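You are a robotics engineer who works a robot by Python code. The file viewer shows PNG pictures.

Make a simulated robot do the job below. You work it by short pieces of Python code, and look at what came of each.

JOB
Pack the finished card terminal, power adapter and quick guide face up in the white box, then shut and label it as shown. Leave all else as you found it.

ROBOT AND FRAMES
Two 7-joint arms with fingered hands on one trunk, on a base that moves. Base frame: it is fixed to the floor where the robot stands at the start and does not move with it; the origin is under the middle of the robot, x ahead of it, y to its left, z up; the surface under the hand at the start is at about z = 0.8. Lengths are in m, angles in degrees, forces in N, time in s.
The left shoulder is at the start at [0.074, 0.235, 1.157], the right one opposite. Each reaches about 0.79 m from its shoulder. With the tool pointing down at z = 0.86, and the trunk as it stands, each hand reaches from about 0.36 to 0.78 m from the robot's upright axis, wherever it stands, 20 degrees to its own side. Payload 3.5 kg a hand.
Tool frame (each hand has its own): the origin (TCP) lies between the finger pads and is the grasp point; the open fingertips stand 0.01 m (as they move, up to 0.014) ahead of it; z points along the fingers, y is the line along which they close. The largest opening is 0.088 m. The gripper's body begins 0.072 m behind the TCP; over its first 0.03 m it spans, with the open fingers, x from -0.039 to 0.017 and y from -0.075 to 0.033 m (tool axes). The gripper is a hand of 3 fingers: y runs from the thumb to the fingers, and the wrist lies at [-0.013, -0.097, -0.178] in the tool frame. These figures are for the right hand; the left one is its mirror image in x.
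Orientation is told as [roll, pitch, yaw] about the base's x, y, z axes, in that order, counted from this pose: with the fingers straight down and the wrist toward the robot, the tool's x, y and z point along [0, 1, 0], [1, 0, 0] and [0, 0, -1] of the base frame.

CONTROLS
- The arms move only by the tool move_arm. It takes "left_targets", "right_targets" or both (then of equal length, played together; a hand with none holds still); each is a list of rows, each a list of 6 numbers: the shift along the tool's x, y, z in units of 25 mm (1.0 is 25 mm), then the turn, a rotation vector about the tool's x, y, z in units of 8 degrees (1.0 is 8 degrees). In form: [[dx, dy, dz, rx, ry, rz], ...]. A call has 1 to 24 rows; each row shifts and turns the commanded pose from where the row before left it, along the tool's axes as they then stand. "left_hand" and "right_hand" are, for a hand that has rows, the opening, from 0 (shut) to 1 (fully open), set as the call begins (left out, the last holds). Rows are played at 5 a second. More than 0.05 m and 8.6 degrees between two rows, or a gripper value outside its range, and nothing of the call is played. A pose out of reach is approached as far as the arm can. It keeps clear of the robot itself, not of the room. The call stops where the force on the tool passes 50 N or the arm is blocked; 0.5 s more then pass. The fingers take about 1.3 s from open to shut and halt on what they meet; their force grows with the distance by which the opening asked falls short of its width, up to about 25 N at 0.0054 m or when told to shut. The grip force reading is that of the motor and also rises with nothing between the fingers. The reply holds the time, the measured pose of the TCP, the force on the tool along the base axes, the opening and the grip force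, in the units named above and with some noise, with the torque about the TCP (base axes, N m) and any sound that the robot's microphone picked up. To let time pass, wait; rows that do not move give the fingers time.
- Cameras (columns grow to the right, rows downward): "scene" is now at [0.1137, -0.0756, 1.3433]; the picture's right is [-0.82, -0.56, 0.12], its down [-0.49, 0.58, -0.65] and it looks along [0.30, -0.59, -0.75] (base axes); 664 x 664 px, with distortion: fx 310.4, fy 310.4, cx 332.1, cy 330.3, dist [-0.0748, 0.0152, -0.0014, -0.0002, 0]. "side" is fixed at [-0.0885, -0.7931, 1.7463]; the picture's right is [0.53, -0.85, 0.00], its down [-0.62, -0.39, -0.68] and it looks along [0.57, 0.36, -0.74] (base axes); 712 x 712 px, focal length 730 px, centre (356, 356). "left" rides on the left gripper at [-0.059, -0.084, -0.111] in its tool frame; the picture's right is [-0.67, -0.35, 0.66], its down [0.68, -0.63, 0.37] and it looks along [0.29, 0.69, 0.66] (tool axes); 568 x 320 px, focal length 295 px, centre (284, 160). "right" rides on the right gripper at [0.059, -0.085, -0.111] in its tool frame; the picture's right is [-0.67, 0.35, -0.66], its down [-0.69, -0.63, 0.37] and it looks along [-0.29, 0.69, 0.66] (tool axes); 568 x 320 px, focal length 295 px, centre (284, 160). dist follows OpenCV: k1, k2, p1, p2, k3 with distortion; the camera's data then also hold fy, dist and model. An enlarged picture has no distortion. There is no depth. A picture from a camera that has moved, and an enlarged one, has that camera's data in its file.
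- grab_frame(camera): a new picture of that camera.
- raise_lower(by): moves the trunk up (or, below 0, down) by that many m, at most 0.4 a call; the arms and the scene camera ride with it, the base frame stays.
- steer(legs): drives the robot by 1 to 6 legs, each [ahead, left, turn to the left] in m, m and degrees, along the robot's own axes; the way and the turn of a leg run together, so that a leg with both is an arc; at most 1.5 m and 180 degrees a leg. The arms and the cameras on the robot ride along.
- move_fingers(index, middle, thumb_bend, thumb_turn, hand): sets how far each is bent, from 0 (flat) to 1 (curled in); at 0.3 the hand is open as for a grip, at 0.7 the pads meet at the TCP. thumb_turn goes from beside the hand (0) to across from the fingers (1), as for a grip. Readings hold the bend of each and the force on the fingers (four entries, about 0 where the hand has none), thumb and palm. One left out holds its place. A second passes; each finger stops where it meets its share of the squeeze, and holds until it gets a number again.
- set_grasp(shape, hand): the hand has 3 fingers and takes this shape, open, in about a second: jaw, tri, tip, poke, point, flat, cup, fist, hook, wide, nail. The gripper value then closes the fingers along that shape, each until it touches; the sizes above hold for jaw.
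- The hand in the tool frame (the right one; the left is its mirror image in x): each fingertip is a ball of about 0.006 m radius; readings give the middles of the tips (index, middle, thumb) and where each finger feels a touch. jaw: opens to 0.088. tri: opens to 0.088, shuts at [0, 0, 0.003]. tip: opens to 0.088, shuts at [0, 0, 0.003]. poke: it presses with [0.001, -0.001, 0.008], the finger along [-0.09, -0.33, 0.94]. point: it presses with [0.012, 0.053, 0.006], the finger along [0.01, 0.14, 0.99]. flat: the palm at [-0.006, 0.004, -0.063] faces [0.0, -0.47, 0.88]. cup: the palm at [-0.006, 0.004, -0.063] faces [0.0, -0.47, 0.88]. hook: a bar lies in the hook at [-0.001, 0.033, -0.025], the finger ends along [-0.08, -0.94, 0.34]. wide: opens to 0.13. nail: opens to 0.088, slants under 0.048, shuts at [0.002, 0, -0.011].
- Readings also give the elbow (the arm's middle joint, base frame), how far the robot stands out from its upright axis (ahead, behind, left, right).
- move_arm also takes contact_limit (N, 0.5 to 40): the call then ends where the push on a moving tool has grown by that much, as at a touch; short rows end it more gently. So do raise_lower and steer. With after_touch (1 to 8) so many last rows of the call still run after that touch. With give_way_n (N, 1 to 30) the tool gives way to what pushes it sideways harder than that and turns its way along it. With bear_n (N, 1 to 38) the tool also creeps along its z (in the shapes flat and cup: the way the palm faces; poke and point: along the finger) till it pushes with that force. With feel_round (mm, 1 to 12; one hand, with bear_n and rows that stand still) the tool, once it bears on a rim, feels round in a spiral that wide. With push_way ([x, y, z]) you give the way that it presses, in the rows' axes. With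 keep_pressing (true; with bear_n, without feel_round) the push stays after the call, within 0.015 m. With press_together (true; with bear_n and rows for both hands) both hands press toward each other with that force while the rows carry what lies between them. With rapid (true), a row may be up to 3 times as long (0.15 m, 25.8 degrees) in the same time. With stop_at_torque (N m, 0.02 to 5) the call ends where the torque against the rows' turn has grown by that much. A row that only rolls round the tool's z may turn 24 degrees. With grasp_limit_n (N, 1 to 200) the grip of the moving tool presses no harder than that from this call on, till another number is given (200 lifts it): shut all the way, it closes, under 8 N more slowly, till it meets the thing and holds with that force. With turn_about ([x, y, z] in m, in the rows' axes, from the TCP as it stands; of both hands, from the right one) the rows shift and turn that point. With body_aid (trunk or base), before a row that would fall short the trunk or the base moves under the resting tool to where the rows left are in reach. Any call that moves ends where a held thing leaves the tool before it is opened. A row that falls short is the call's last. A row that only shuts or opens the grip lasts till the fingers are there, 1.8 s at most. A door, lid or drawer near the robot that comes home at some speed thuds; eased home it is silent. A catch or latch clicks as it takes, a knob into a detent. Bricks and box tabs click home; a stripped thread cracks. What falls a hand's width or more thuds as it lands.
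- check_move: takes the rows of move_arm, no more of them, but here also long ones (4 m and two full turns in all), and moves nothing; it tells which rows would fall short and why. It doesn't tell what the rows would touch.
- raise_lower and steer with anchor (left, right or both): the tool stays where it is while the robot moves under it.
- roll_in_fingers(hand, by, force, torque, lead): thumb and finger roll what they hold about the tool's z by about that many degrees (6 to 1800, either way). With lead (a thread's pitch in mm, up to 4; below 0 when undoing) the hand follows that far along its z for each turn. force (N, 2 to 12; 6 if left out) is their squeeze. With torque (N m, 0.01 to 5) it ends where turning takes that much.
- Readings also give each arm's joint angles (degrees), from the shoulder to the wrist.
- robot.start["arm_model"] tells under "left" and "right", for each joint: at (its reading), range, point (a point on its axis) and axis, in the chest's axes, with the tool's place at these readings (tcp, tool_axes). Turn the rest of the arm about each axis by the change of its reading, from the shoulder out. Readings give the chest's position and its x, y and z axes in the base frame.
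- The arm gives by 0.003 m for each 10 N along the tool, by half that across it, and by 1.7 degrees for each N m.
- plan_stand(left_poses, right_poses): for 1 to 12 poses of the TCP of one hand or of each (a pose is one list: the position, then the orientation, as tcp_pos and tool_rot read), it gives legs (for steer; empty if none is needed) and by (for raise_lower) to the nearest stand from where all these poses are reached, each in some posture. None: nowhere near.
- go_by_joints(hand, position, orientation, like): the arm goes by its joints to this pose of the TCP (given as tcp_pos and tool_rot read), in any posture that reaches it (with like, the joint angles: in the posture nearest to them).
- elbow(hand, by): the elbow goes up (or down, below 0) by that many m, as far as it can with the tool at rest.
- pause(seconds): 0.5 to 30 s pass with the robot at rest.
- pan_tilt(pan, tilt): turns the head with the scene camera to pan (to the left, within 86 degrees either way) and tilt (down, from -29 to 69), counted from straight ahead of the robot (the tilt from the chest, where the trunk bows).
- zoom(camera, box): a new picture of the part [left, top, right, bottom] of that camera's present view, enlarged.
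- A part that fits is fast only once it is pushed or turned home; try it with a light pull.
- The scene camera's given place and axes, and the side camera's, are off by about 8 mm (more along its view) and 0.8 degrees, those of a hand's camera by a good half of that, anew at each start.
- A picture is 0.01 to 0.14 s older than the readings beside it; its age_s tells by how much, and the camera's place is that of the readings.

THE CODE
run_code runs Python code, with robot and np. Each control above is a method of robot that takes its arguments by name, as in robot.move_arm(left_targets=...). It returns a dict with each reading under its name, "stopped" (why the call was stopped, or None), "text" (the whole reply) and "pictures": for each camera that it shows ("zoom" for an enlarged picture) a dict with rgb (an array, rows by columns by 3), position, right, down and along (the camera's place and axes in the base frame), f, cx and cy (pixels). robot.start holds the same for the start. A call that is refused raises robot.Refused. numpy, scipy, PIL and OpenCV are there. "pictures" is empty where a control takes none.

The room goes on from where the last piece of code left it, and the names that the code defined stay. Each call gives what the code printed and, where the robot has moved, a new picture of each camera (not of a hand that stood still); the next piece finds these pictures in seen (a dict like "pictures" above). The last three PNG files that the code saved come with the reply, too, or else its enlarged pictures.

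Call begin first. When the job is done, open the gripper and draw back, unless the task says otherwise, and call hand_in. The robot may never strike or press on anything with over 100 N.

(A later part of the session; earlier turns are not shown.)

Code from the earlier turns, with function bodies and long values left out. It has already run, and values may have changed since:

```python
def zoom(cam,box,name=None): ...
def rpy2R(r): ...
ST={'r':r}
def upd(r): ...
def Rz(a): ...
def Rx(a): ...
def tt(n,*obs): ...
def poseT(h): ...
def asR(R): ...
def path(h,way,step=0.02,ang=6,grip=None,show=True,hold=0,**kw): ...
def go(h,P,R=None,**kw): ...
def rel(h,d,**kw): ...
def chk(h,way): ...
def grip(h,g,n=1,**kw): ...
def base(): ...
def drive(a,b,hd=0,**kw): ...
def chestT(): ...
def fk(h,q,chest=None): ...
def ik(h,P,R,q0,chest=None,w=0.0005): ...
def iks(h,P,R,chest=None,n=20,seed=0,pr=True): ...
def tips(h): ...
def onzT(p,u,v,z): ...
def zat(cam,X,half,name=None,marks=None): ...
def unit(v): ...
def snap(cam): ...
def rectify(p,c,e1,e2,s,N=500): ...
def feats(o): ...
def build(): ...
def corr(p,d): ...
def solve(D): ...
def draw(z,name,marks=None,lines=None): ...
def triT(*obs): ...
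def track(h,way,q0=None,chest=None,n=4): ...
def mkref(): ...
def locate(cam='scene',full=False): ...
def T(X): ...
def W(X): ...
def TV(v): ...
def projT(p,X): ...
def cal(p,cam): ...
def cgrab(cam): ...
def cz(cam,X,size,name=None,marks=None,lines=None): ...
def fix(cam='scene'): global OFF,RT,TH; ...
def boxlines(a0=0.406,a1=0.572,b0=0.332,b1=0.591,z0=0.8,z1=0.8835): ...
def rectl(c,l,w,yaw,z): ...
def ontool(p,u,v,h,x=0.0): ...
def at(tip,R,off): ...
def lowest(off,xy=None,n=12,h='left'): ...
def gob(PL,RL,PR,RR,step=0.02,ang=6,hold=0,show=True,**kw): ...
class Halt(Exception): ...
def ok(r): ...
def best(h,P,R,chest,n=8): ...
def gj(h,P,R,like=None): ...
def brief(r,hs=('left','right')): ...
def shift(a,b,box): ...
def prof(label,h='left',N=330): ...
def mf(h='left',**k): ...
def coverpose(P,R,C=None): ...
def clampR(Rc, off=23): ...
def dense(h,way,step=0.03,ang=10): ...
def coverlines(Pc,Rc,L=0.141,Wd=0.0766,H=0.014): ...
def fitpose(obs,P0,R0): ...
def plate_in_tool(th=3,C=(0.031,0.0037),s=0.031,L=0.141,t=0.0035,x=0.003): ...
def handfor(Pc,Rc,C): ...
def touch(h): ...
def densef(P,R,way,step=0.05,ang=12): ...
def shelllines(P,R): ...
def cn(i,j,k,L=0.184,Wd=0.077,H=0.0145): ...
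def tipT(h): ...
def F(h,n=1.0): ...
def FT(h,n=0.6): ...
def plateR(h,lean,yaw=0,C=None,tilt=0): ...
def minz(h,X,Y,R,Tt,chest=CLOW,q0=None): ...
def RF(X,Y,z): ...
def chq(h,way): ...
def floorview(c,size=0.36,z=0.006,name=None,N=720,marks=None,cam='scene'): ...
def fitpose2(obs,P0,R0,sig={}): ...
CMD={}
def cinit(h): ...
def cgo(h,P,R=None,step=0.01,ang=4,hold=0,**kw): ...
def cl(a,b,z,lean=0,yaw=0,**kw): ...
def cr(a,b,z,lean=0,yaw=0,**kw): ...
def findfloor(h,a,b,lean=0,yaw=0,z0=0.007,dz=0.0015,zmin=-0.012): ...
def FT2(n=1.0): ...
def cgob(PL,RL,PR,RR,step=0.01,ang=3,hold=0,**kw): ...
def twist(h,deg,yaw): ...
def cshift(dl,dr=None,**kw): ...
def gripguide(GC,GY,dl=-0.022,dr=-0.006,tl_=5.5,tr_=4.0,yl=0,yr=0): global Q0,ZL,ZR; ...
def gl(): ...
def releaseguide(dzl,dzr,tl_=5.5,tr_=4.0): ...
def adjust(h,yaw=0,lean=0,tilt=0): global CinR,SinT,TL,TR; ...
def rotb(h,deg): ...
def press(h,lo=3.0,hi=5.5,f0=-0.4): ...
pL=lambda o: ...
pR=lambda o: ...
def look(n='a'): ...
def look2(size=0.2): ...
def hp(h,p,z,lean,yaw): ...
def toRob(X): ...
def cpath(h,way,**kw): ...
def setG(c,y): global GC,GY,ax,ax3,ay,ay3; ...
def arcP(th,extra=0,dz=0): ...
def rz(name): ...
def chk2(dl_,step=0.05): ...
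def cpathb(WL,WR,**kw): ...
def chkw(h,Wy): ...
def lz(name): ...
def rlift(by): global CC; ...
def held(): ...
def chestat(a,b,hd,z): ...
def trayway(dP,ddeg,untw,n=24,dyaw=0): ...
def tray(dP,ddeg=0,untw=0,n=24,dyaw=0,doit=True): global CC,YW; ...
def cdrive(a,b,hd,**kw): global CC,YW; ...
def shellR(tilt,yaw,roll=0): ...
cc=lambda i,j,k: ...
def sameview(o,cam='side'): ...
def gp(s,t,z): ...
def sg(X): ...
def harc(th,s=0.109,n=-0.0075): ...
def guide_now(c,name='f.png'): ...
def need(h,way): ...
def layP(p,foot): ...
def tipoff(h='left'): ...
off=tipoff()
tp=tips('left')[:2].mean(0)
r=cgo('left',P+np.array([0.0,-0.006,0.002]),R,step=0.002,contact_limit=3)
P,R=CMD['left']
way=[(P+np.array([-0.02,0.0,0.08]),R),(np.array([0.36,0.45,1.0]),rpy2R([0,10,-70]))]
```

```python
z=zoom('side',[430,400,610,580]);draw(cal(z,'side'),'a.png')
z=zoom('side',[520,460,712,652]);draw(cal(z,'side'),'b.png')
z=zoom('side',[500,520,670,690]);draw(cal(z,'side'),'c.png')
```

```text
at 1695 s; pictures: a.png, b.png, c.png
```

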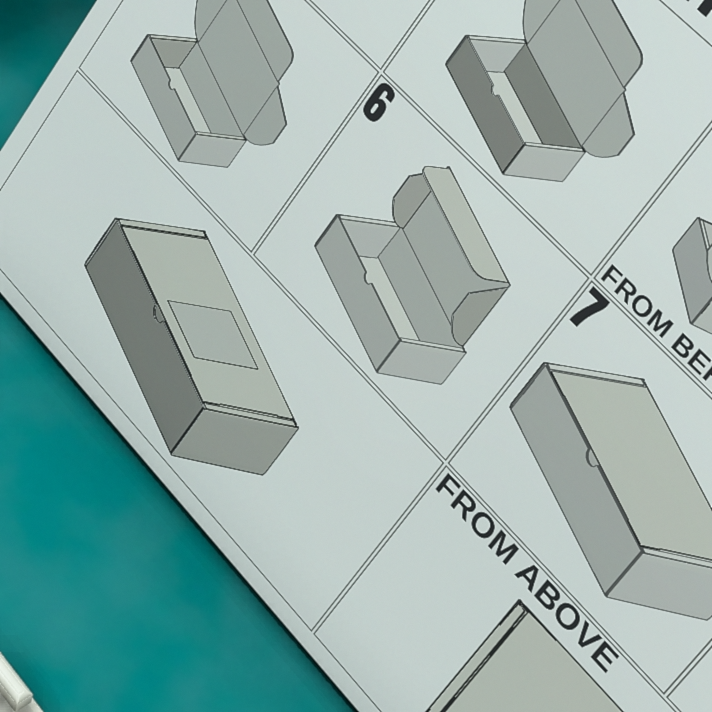

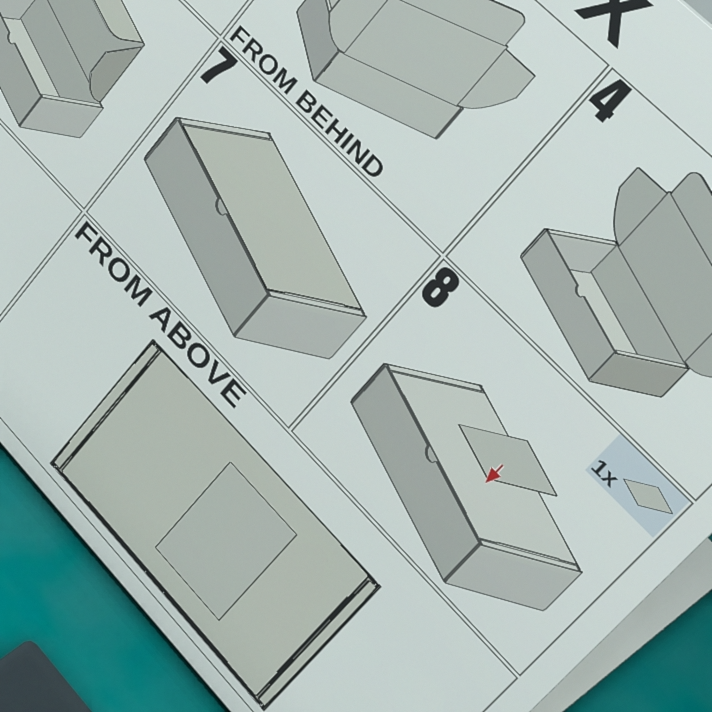

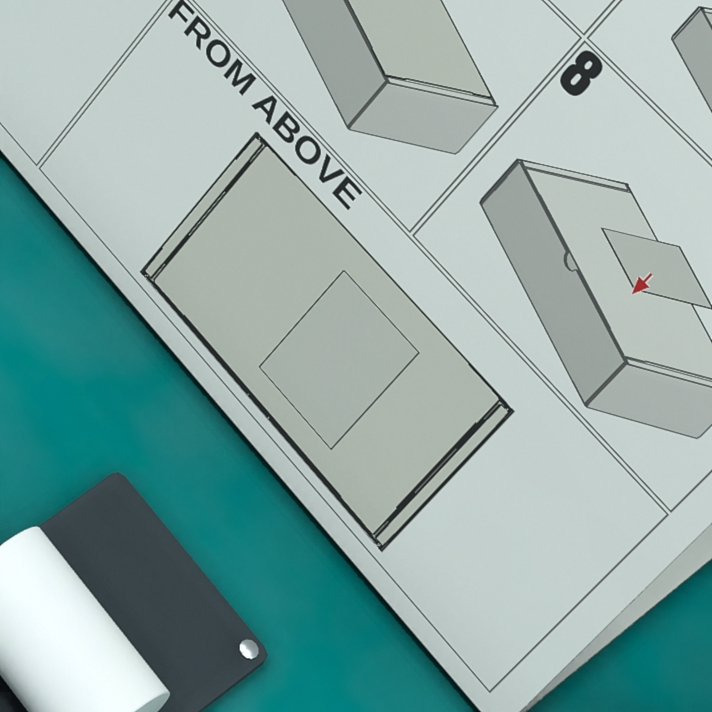

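```python
way=[(np.array([0.36,0.52,1.02]),rpy2R([0,0,-30]))]
need('left',way);ok(path('left',way,step=0.02))
r=drive(-0.04,0.325,0)
fix()
print(base())
upd(robot.set_grasp(shape='jaw',hand='left'));upd(robot.set_grasp(shape='jaw',hand='right'))
z=cz('scene',[0.53,0.46,0.96],0.5,'a.png')
ZS=z
z=cz('side',[0.53,0.46,0.96],0.5,'b.png');ZD=z
```

```text
t=1697.2 stopped=None
 l T[0.3608 0.5218 1.0196] rpyT[  0.   -0.1 -30. ] F_T[-0.4  0.1  0. ] gap 0.0603 gf 0.0 ff [0.1, 0.1, 0.0, 0.0, 0.1, 0.0] J[ 12  71  16 127 110 -97  36]
base (array([-0.039,  0.32 ]), np.float64(-0.3001478048153494)) [0.539, 0.262, 0.6, 0.568]
t=1699.0 stopped=None
 l T[0.3632 0.6526 1.02  ] rpyT[ -0.1  -0.1 -29.9] F_T[-1.5 -0.1 -0.5] gap 0.0603 gf 0.0 ff [0.1, 0.1, 0.1, 0.0, 0.0, 0.0] J[ 12  71  16 127 110 -97  36]
 r T[0.4238 0.0967 0.9972] rpyT[ 0.2  0.  19.3] F_T[-0.2 -1.2  0. ] gap 0.1114 gf 0.1 ff [0.0, 0.0, 0.0, 0.0, 0.0, 0.0] J[ 74  85 -65 128  84 -67  69]
world->odo shift [ 0.0007 -0.0012 -0.0004] turn -0.02 n [249, 659] rms 0.23
(array([-0.0397,  0.3213]), np.float64(-0.27584867430152826))
at 1701 s; pictures: scene, right, left, side, a.png, b.png
```

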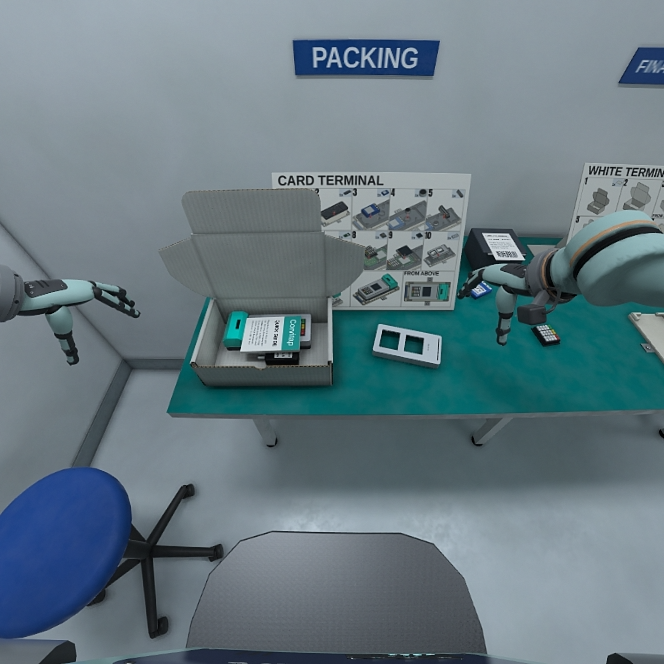

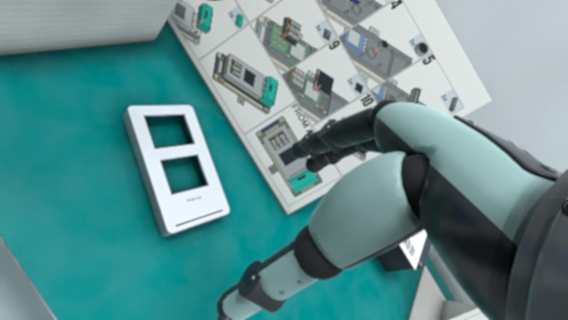

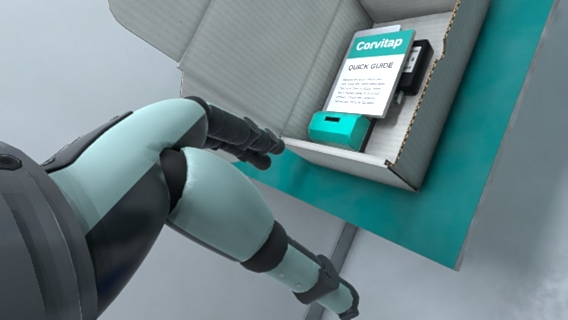

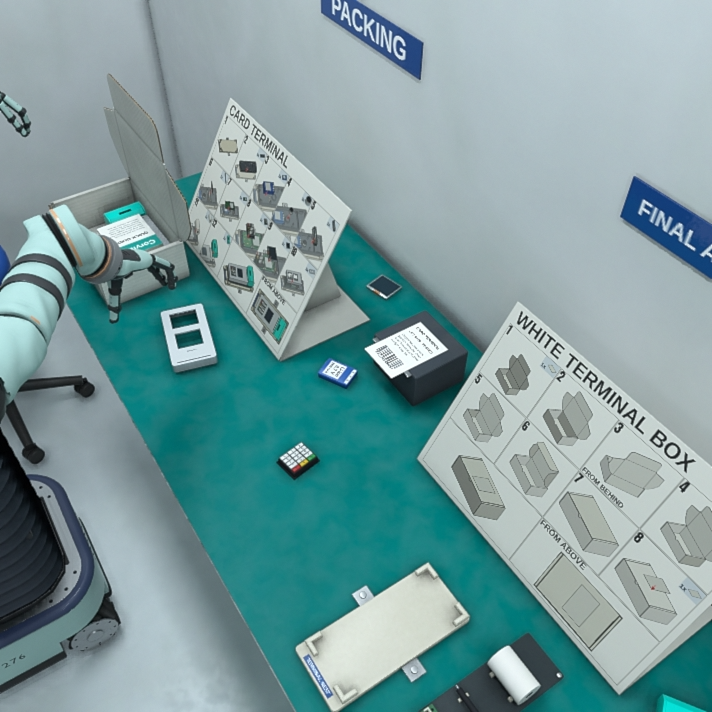

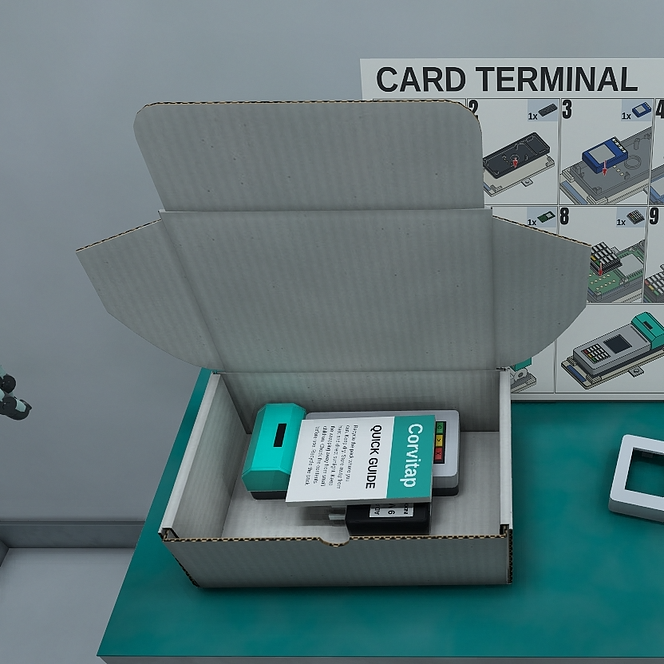

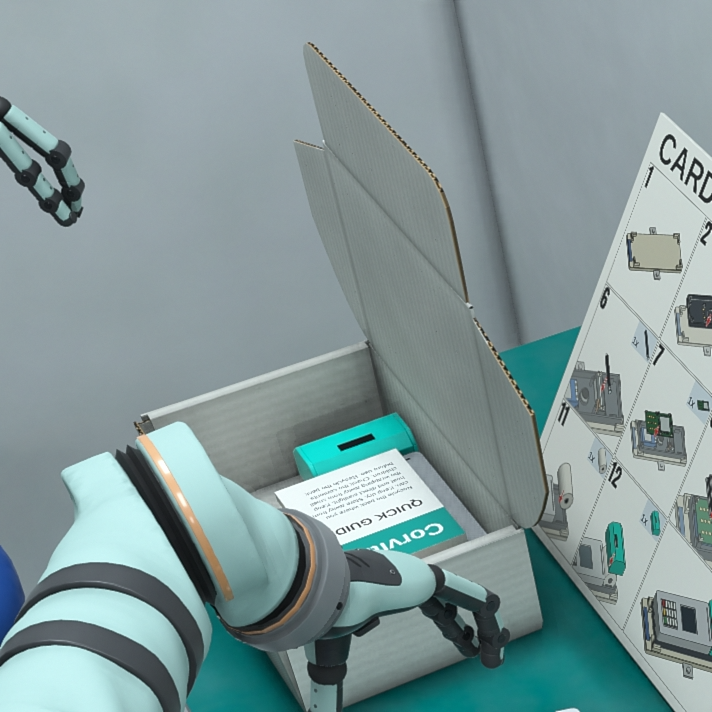

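```python
pts={'lidTR':((492,208),(470,306)),'lidTL':((160,210),(324,145)),'wingR top':((589,244),(534,418)),'wingL top':((77,251),(295,141)),'hingeR':((500,370),(515,527)),'hingeL':((219,371),(368,343)),'boardTL':((360,59),(661,113)),'wingR low':((586,305),(546,496)),'FL':((160,538),(135,424))}
for k,(s,d) in pts.items(): print(k,triT((ZS,)+s,(ZD,)+d))
print(ST['r']['left_joints'] if 'left_joints' in ST['r'] else [k for k in ST['r']])
```

```text
lidTR (array([0.5774, 0.3461, 1.044 ]), [0.0008, 0.0008])
lidTL (array([0.5724, 0.5824, 1.0422]), [0.0013, 0.0013])
wingR top (array([0.5811, 0.2733, 1.0085]), [0.0015, 0.0015])
wingL top (array([0.5707, 0.6572, 1.0093]), [0.0, 0.0])
hingeR (array([0.5755, 0.3423, 0.8813]), [0.0006, 0.0006])
hingeL (array([0.5687, 0.5879, 0.8852]), [0.0, 0.0])
boardTL (array([0.7642, 0.463 , 1.0638]), [0.0001, 0.0001])
wingR low (array([0.5784, 0.2717, 0.9523]), [0.0011, 0.0011])
FL (array([0.3998, 0.5896, 0.8795]), [0.0011, 0.0011])
['stopped', 'text', 't', 'left_tcp_pos', 'left_tool_rot', 'left_wrist_force', 'left_torque', 'left_finger_gap', 'left_gripper_force', 'left_shape', 'left_bend', 'left_finger forces', 'left_fingertips', 'left_joint angles', 'left_elbow', 'right_tcp_pos', 'right_tool_rot', 'right_wrist_force', 'right_torque', 'right_finger_gap', 'right_gripper_force', 'right_shape', 'right_bend', 'right_finger forces', 'right_fingertips', 'right_joint angles', 'right_elbow', 'trunk travel left (down, up)', 'robot x, y, heading', 'stands out', 'chest position', 'chest axes', 'head pan, tilt', 'stops so far', 'pictures']
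at 1701 s; pictures: none, as the robot has not moved
```

```python
BO=np.array([0.5745,0.4645,0.0]);BA=1.3
def BX(x,y,z): return BO+Rz(BA)@np.array([x,y,z])
def XB(P): return Rz(-BA)@(np.array(P)-BO)
upd(robot.set_grasp(shape='point',hand='left'))
print(ST['r']['left_fingertips'],ST['r']['right_fingertips'],ST['r']['left_bend'])
OL=np.array(ST['r']['left_fingertips'][0]);OR=np.array(ST['r']['right_fingertips'][0])
RLb=rpy2R([0,-35,-20]);RRw=rpy2R([0,0,20])
wl=[(at(BX(-0.06,0.03,1.02),RLb,OL),RLb),(at(BX(-0.016,0.0,1.0),RLb,OL),RLb)]
wr=[(at([0.56,0.22,1.07],RRw,OR),RRw),(at(BX(0.022,-0.119-0.048,1.06),RRw,OR),RRw)]
print(chq('left',wl));print(chq('right',wr))
track('left',dense('left',wl,0.08,20));track('right',dense('right',wr,0.08,20))
```

```text
[[-0.0109, 0.0533, 0.0007], [0.009, -0.0064, -0.0445], [-0.0142, 0.0275, -0.0232]] [[0.0046, 0.0493, 0.0017], [-0.0088, 0.049, 0.0031], [-0.0001, -0.0503, 0.0008]] [0.26, 0.97, 1.0, 0.65]
every row is in reach
every row is in reach
[0.4   0.608 1.01 ] [ 17  58   9 131  91 -91  39] err 0.000 margin 13 elbow [0.0881 0.8161 1.0123]
[0.438 0.563 1.   ] [ 19  46   2 132  69 -82  38] err 0.000 margin 12 elbow [0.1028 0.7738 0.9625]
[0.476 0.518 0.99 ] [ 19  36  -7 128  44 -67  37] err 0.000 margin 16 elbow [0.1094 0.7284 0.9259]
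[0.521 0.489 0.97 ] [ 26  31 -12 118  38 -63  34] err 0.000 margin 26 elbow [0.142  0.6978 0.9214]
[0.47  0.148 1.034] [ 83  72 -66 117  91 -75  71] err 0.000 margin 27 elbow [ 0.2264 -0.138   1.2103]
[0.515 0.199 1.072] [ 91  60 -67 103  96 -81  70] err 0.000 margin 41 elbow [ 0.2721 -0.0855  1.2207]
[0.535 0.238 1.067] [ 94  53 -70  95  94 -80  70] err 0.000 margin 49 elbow [ 0.2946 -0.0486  1.2213]
[0.556 0.277 1.062] [ 98  45 -73  87  93 -78  70] err 0.000 margin 57 elbow [ 0.3117 -0.0082  1.2232]
at 1703 s; pictures: scene, right, left, side
```

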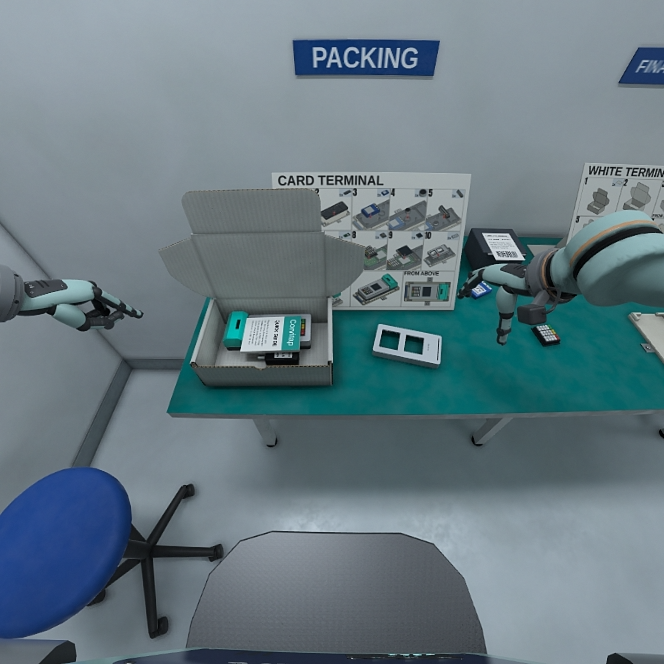

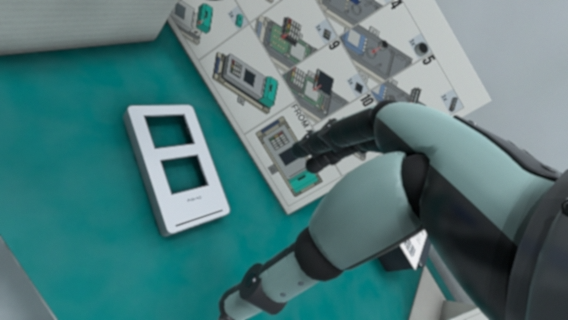

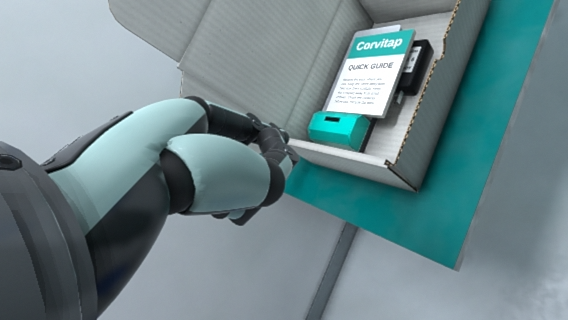

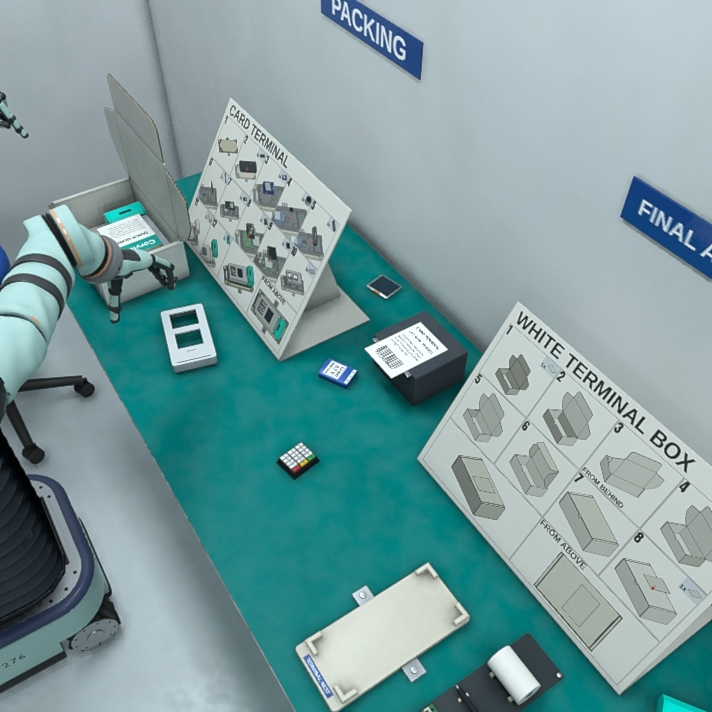

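```python
ok(path('left',wl,step=0.015))
ok(path('right',wr,step=0.015))
cinit('left');cinit('right')
ok(cgo('right',at(BX(0.022,-0.119-0.048,0.993),RRw,OR),RRw,step=0.008,contact_limit=3))
print(XB(tips('left')[0]),[XB(t) for t in tips('right')])
z=cz('scene',[0.55,0.38,0.99],0.3,'a.png')
z=cz('side',[0.55,0.38,0.99],0.3,'b.png')
```

```text
t=1708.3 stopped=None
 l T[0.5212 0.4861 0.9687] rpyT[  0.1 -34.7 -20. ] F_T[ 0.5 -0.4  0.6] gap 0.0002 gf 0.0 ff [0.0, 0.0, 0.0, 0.0, 0.0, 0.0] J[ 25  26  -9 118  40 -66  30]
t=1712.3 stopped=None
 r T[0.5555 0.2795 1.0627] rpyT[ 0.1  0.  19.8] F_T[-0.2 -0.9 -0.5] gap 0.0810 gf 0.1 ff [0.1, 0.0, 0.1, 0.0, 0.0, 0.1] J[ 96  44 -68  87  92 -82  71]
[-0.0174 -0.0009  0.995 ] [array([ 0.0214, -0.1689,  0.9936]), array([ 0.0255, -0.1817,  0.9922]), array([-0.0712, -0.206 ,  0.9945])]
at 1717 s; pictures: scene, right, left, side, a.png, b.png
```

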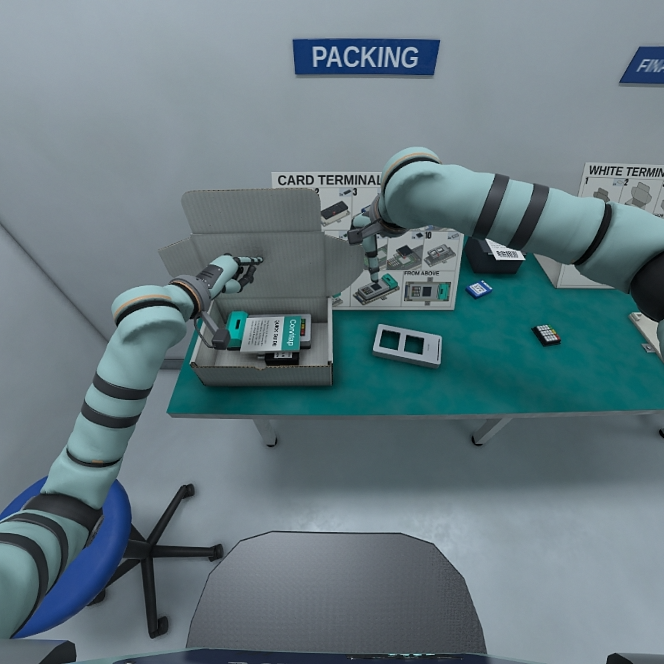

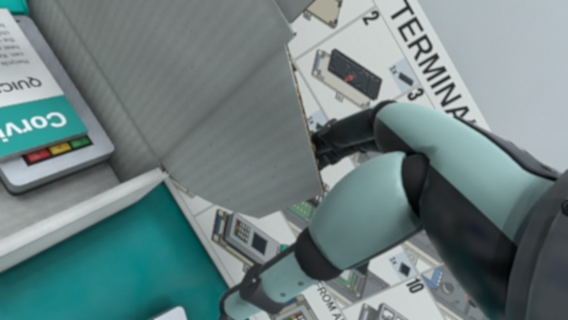

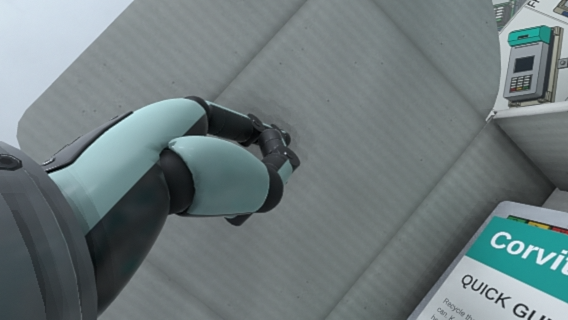

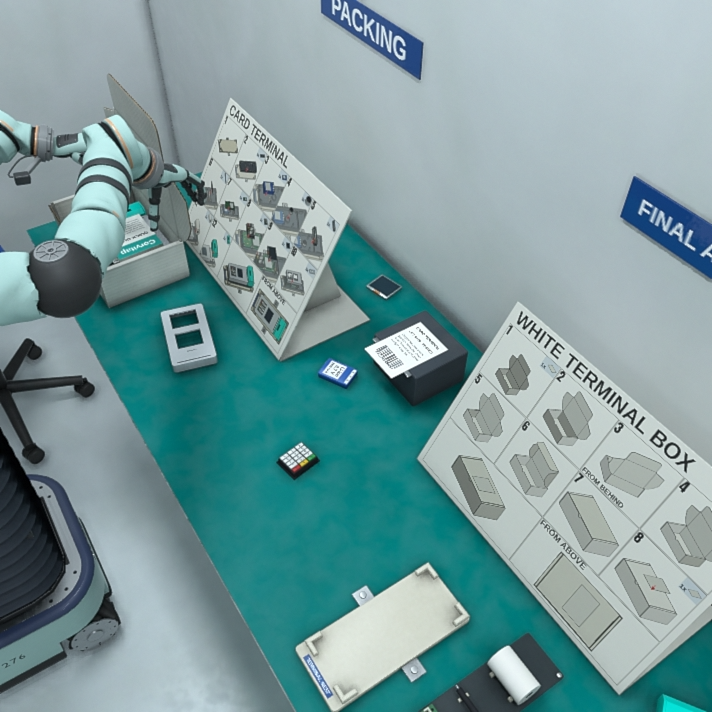

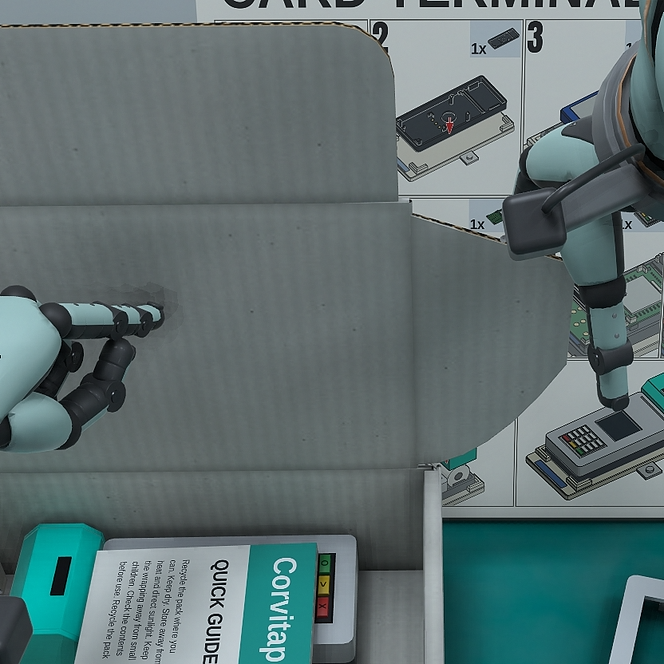

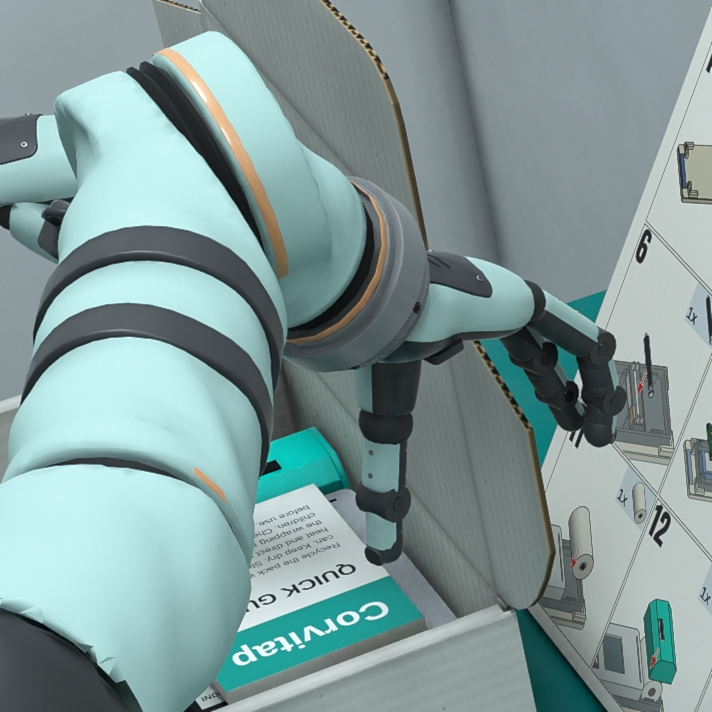

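```python
OL=np.array(ST['r']['left_fingertips'][0]);OR=np.array(ST['r']['right_fingertips'][0])
ok(cgo('left',at(BX(-0.0085,0.0,0.995),RLb,OL),RLb,step=0.003,contact_limit=2))
def wingpin(phi,side=-1,r=0.052,off=0.0085,z=0.992):
    c,s=np.cos(np.radians(phi)),np.sin(np.radians(phi))
    return BX(-r*s+off*c, side*(0.1185+r*c+off*s), z)
def rep():
    r=upd(robot.pause(seconds=0.5))
    print('L',np.round(TV(r['left_wrist_force']),1),r['left_finger forces'][:2],'R',np.round(TV(r['right_wrist_force']),1),r['right_finger forces'][:2],'tipsL',XB(tips('left')[0]),'tipR',XB(tips('right')[0]))
ok(cgo('right',at(wingpin(0),RRw,OR),RRw,step=0.004,contact_limit=3));rep()
for a0 in (0,15,30):
    r=cpath('right',[(at(wingpin(p),RRw,OR),RRw) for p in np.linspace(a0,a0+15,4)[1:]],contact_limit=6);print(a0+15,r['stopped']);rep();ok(r)
z=cz('scene',[0.55,0.38,0.96],0.34,'a.png')
z=cz('side',[0.55,0.38,0.96],0.34,'b.png')
```

```text
L [-1.3  0.3 -0.3] [1.5, 0.1] R [ 0.6 -0.1  0.3] [0.7, 0.0] tipsL [-0.0089 -0.0004  0.9988] tipR [ 0.0107 -0.1728  0.9915]
15 None
L [-2.9 -0.  -0.8] [3.0, 0.0] R [ 2.  -0.4  0.1] [2.0, 0.0] tipsL [-0.0087  0.0004  1.0003] tipR [-0.0146 -0.1748  0.9905]
30 None
L [-3.4 -0.1  0.6] [3.3, 0.1] R [ 1.8 -0.1  0.9] [2.4, 0.0] tipsL [-0.0082 -0.0029  1.001 ] tipR [-0.0277 -0.1747  0.9881]
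45 None
L [-0.7  0.1  0.7] [0.9, 0.1] R [ 0.8 -3.3  1. ] [1.5, 0.0] tipsL [-0.0065 -0.0014  1.0005] tipR [-0.029  -0.1631  0.9912]
at 1728 s; pictures: scene, right, left, side, a.png, b.png
```

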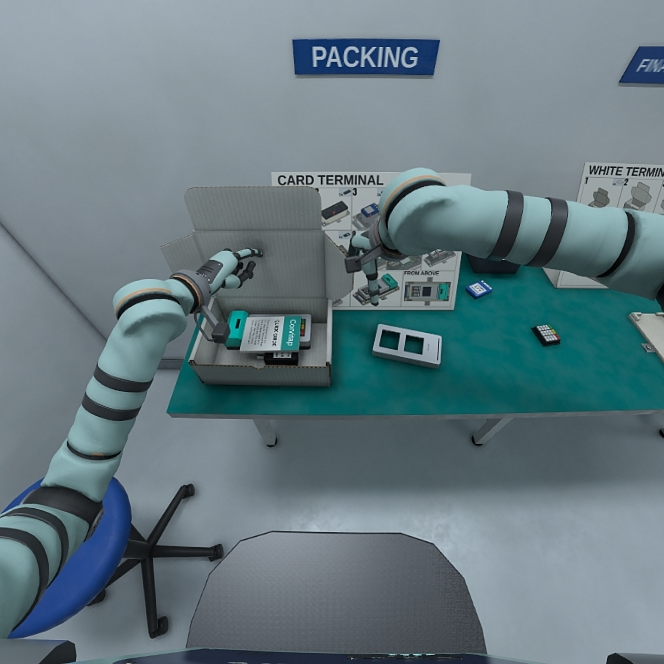

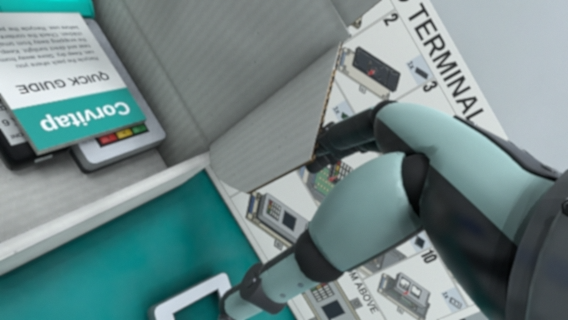

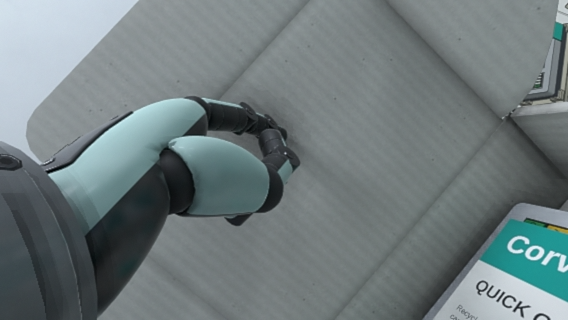

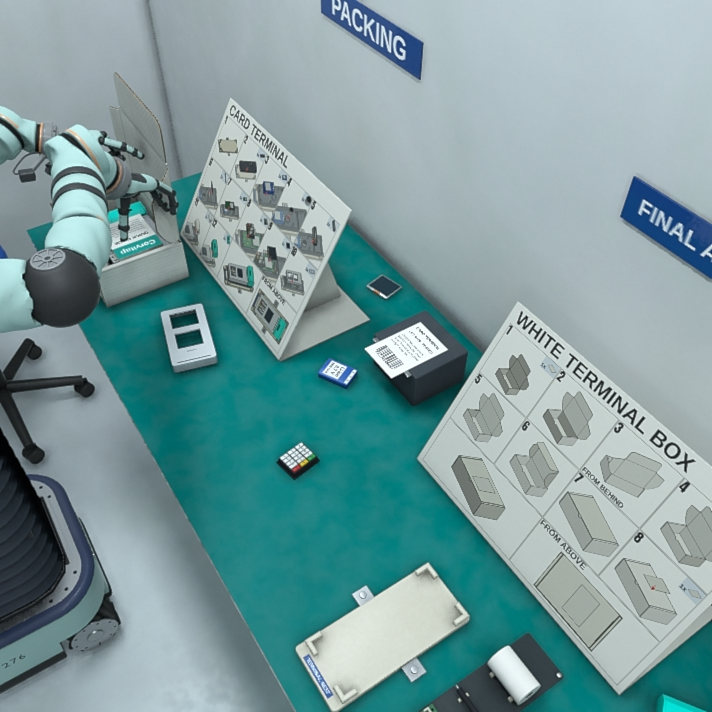

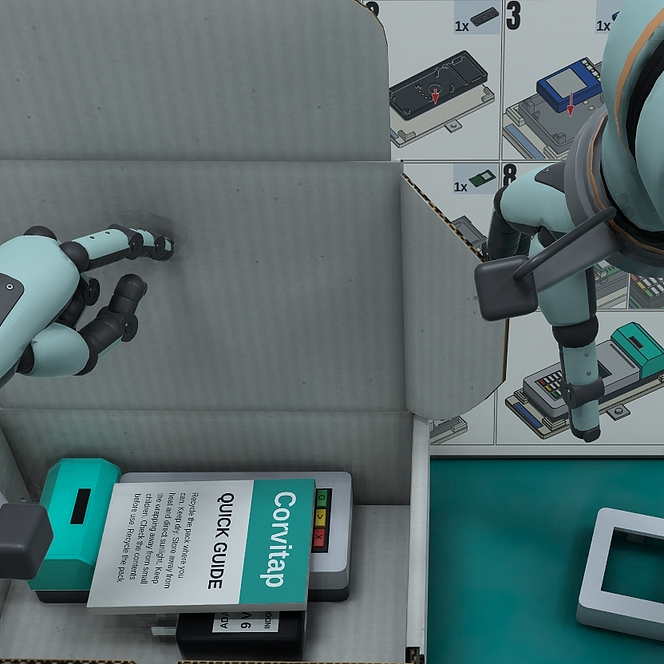

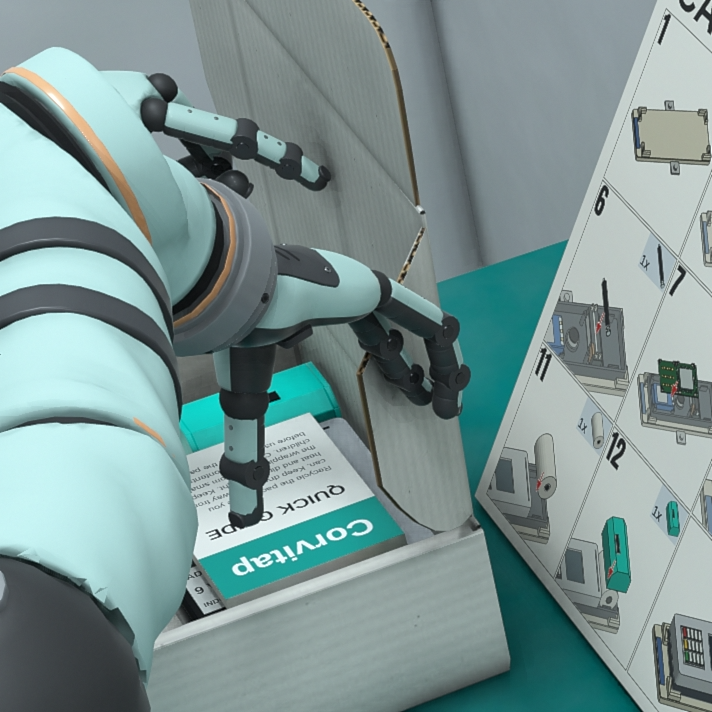

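```python
def wingcorner(name='a.png',side=-1):
    zs=cz('scene',BX(-0.04,side*0.13,0.97),0.26,name);zd=cz('side',BX(-0.04,side*0.13,0.97),0.26,'b.png');return zs,zd
print(ST['r']['right_fingertips'],ST['r']['right_bend'],poseT('right')[0]-CMD['right'][0])
ok(cgo('right',at(wingpin(5,r=0.06,off=0.012),RRw,OR)+np.array([0,-0.01,0]),RRw,step=0.005))
ok(cgo('right',CMD['right'][0]+np.array([0,-0.08,0.02]),RRw,step=0.01))
ok(cgo('left',at(BX(-0.03,0.0,0.995),RLb,OL),RLb,step=0.005))
ZS=cz('scene',[0.52,0.44,0.95],0.42,'a.png');ZD=cz('side',[0.52,0.42,0.95],0.42,'b.png')
floorview([0.49,0.46],0.32,0.8835,'c.png',800)
```

```text
[[0.0048, 0.0495, 0.0015], [-0.0088, 0.049, 0.0031], [0.0007, -0.0498, 0.0011]] [0.29, 0.3, 0.34, 0.97] [ 0.0018 -0.0022 -0.0009]
at 1736 s; pictures: scene, right, left, side, a.png, b.png, c.png
```

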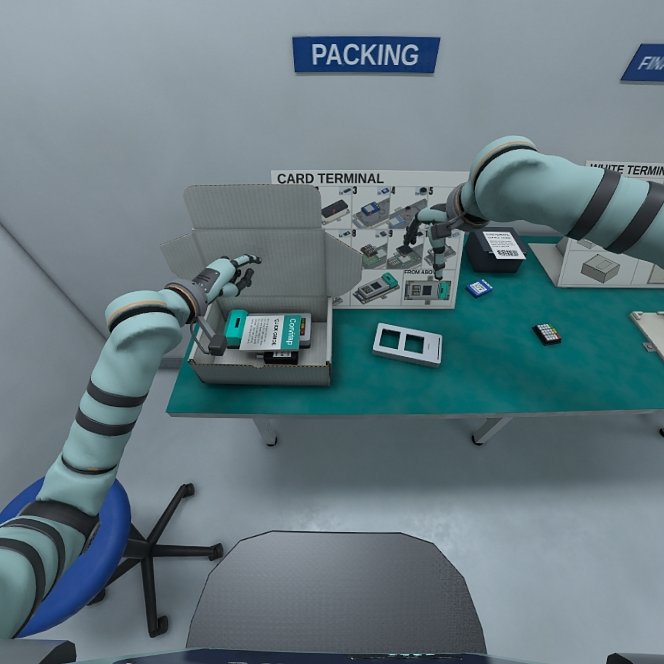

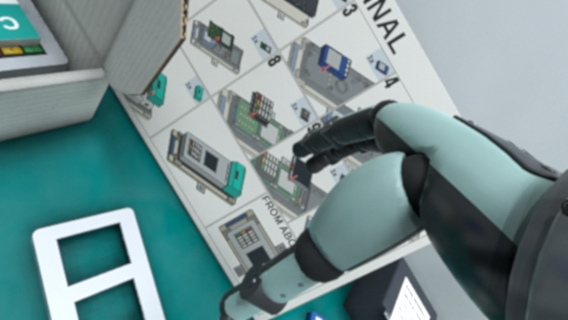

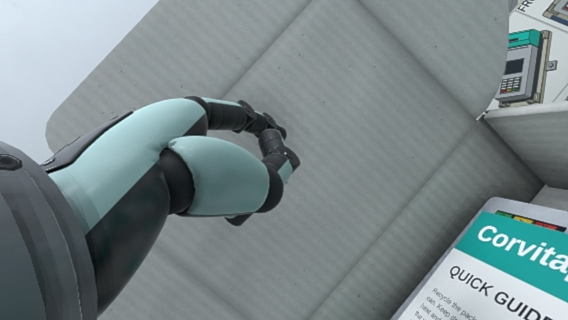

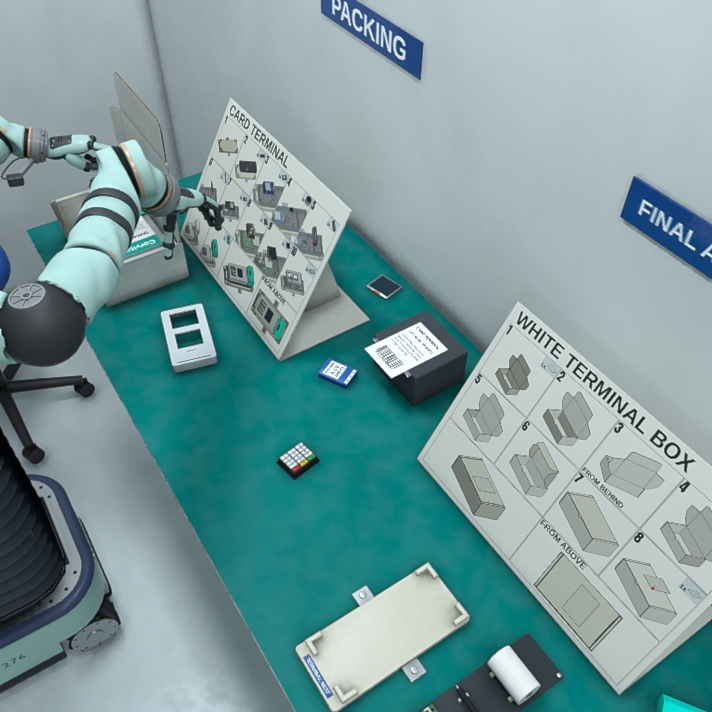

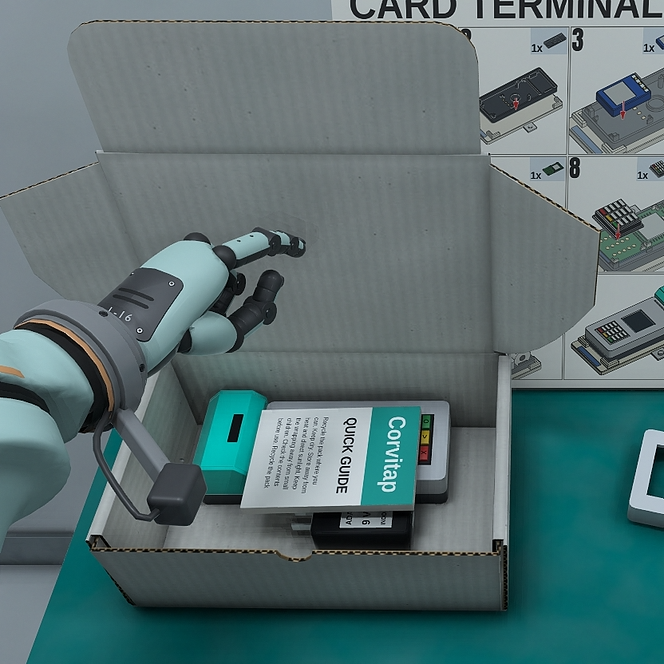

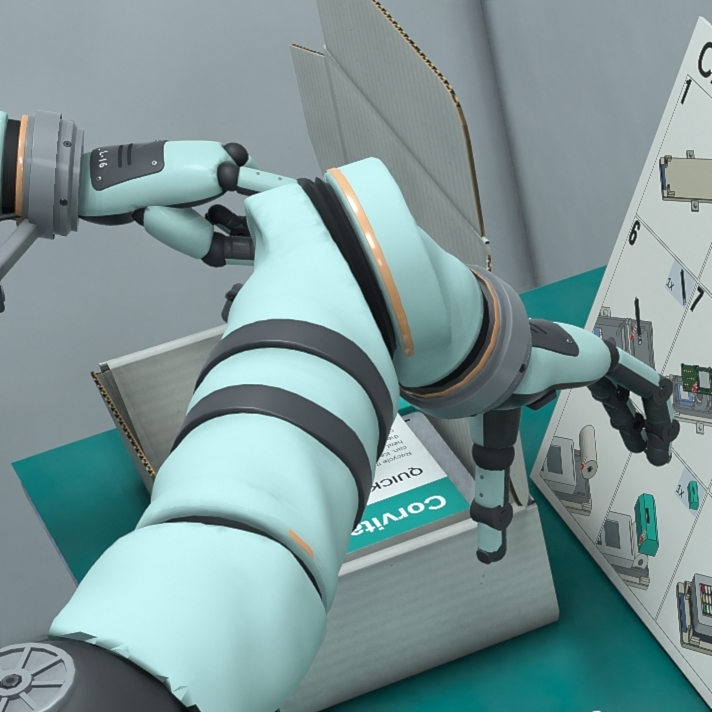

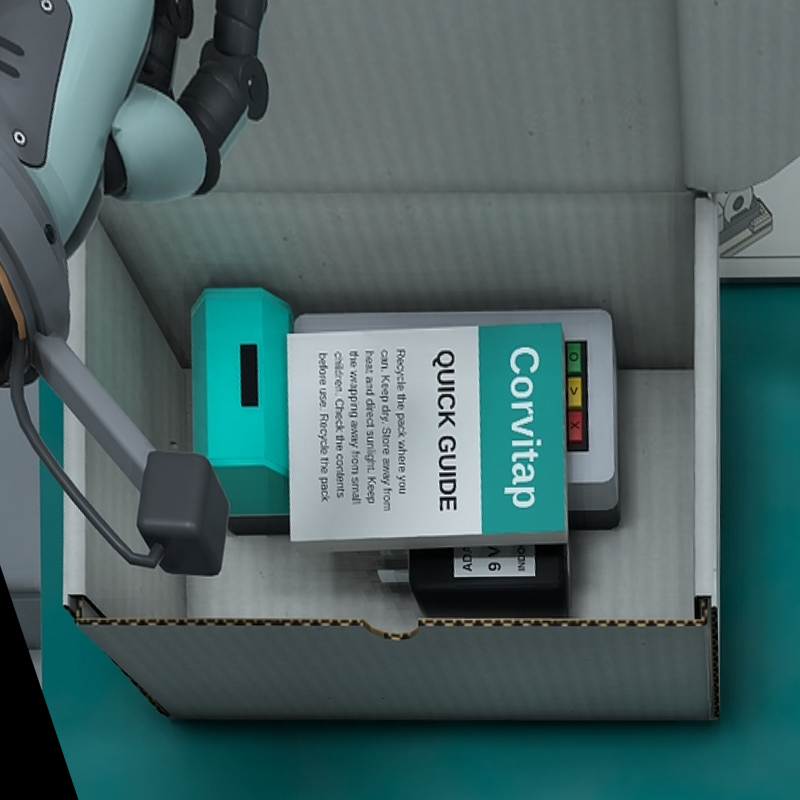

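```python
BO=np.array([0.5735,0.4635,0.0]);BA=0.0
for k,(u,v,z) in {'wingR top':(601,233,1.009),'wingR low':(595,306,0.952),'lidTR':(489,154,1.043),'lidTL':(96,151,1.043),'wingL':(0,200,1.009)}.items(): print(k,XB(onzT(ZS,u,v,z)))
print(triT((ZS,489,154),(ZD,487,240)),triT((ZS,96,151),(ZD,326,47)))
```

```text
wingR top [-0.0226 -0.1861  1.009 ]
wingR low [-0.0248 -0.1863  0.952 ]
lidTR [ 0.0081 -0.1181  1.043 ]
lidTL [0.0095 0.1191 1.043 ]
wingL [0.0075 0.192  1.009 ]
(array([0.5826, 0.3458, 1.0435]), [0.001, 0.001]) (array([0.5839, 0.5831, 1.042 ]), [0.0004, 0.0004])
at 1736 s; pictures: none, as the robot has not moved
```

```python
RLc=rpy2R([0,-35,-45])
def corner(phi,side=-1,z=0.99,x=-0.006): return BX(x,side*(0.1185-0.0095/np.tan(np.radians(180-phi)/2)),z)
def rep():
    r=upd(robot.pause(seconds=0.5))
    print('L',np.round(TV(r['left_wrist_force']),1),r['left_finger forces'][:2],'R',np.round(TV(r['right_wrist_force']),1),r['right_finger forces'][:2],'tipL',XB(tips('left')[0]),'tipR',XB(tips('right')[0]),'err',np.round((poseT('left')[0]-CMD['left'][0])*1000),np.round((poseT('right')[0]-CMD['right'][0])*1000))
need('left',[(at(corner(40),RLc,OL),RLc)])
ok(cgo('left',at(corner(40,x=-0.02),RLc,OL),RLc,step=0.01))
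ok(cgo('left',at(corner(40),RLc,OL),RLc,step=0.004,contact_limit=2))
ok(cgo('right',at(wingpin(8,r=0.056)+np.array([0.003,0,0]),RRw,OR),RRw,step=0.01))
rep()
def foldR(phis,r=0.056):
    return cpathb([(at(corner(max(p,40)),RLc,OL),RLc) for p in phis],[(at(wingpin(p,r=r)+np.array([0.0025,0,0]),RRw,OR),RRw) for p in phis],contact_limit=8)
for a0,a1 in ((8,40),(40,60),(60,80)):
    r=foldR(np.linspace(a0,a1,6)[1:]);print(a1,r['stopped']);rep();ok(r)
z=cz('scene',[0.53,0.40,0.96],0.34,'a.png')
z=cz('side',[0.53,0.40,0.96],0.34,'b.png')
```

```text
L [ 0.1  0.6 -0.3] [0.4, 0.0] R [ 0.1  0.  -0.5] [0.1, 0.1] tipL [-0.0057 -0.1164  0.9969] tipR [ 0.0064 -0.1763  0.9916] err [-0.  1.  3.] [ 3. -2. -1.]
40 None
L [-2.9  2.   1.3] [3.6, 0.1] R [ 1.3 -1.1  0.6] [1.6, 0.1] tipL [-0.0061 -0.1161  0.9983] tipR [-0.0338 -0.1717  0.9878] err [-0.  1.  4.] [ 2. -1. -0.]
60 None
L [-2.9  0.6 -0.7] [3.1, 0.0] R [ 1.4 -1.2  0.1] [1.8, 0.1] tipL [-0.0056 -0.1149  0.9976] tipR [-0.05   -0.1592  0.9876] err [0. 0. 4.] [ 1. -3. -2.]
80 None
L [-0.2  1.3  0.7] [0.7, 0.1] R [-0.2 -2.2 -0.3] [1.7, 0.0] tipL [-0.0066 -0.1127  0.9973] tipR [-0.0584 -0.1402  0.9872] err [-1.  1.  2.] [ 0. -1. -3.]
at 1752 s; pictures: scene, right, left, side, a.png, b.png
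```

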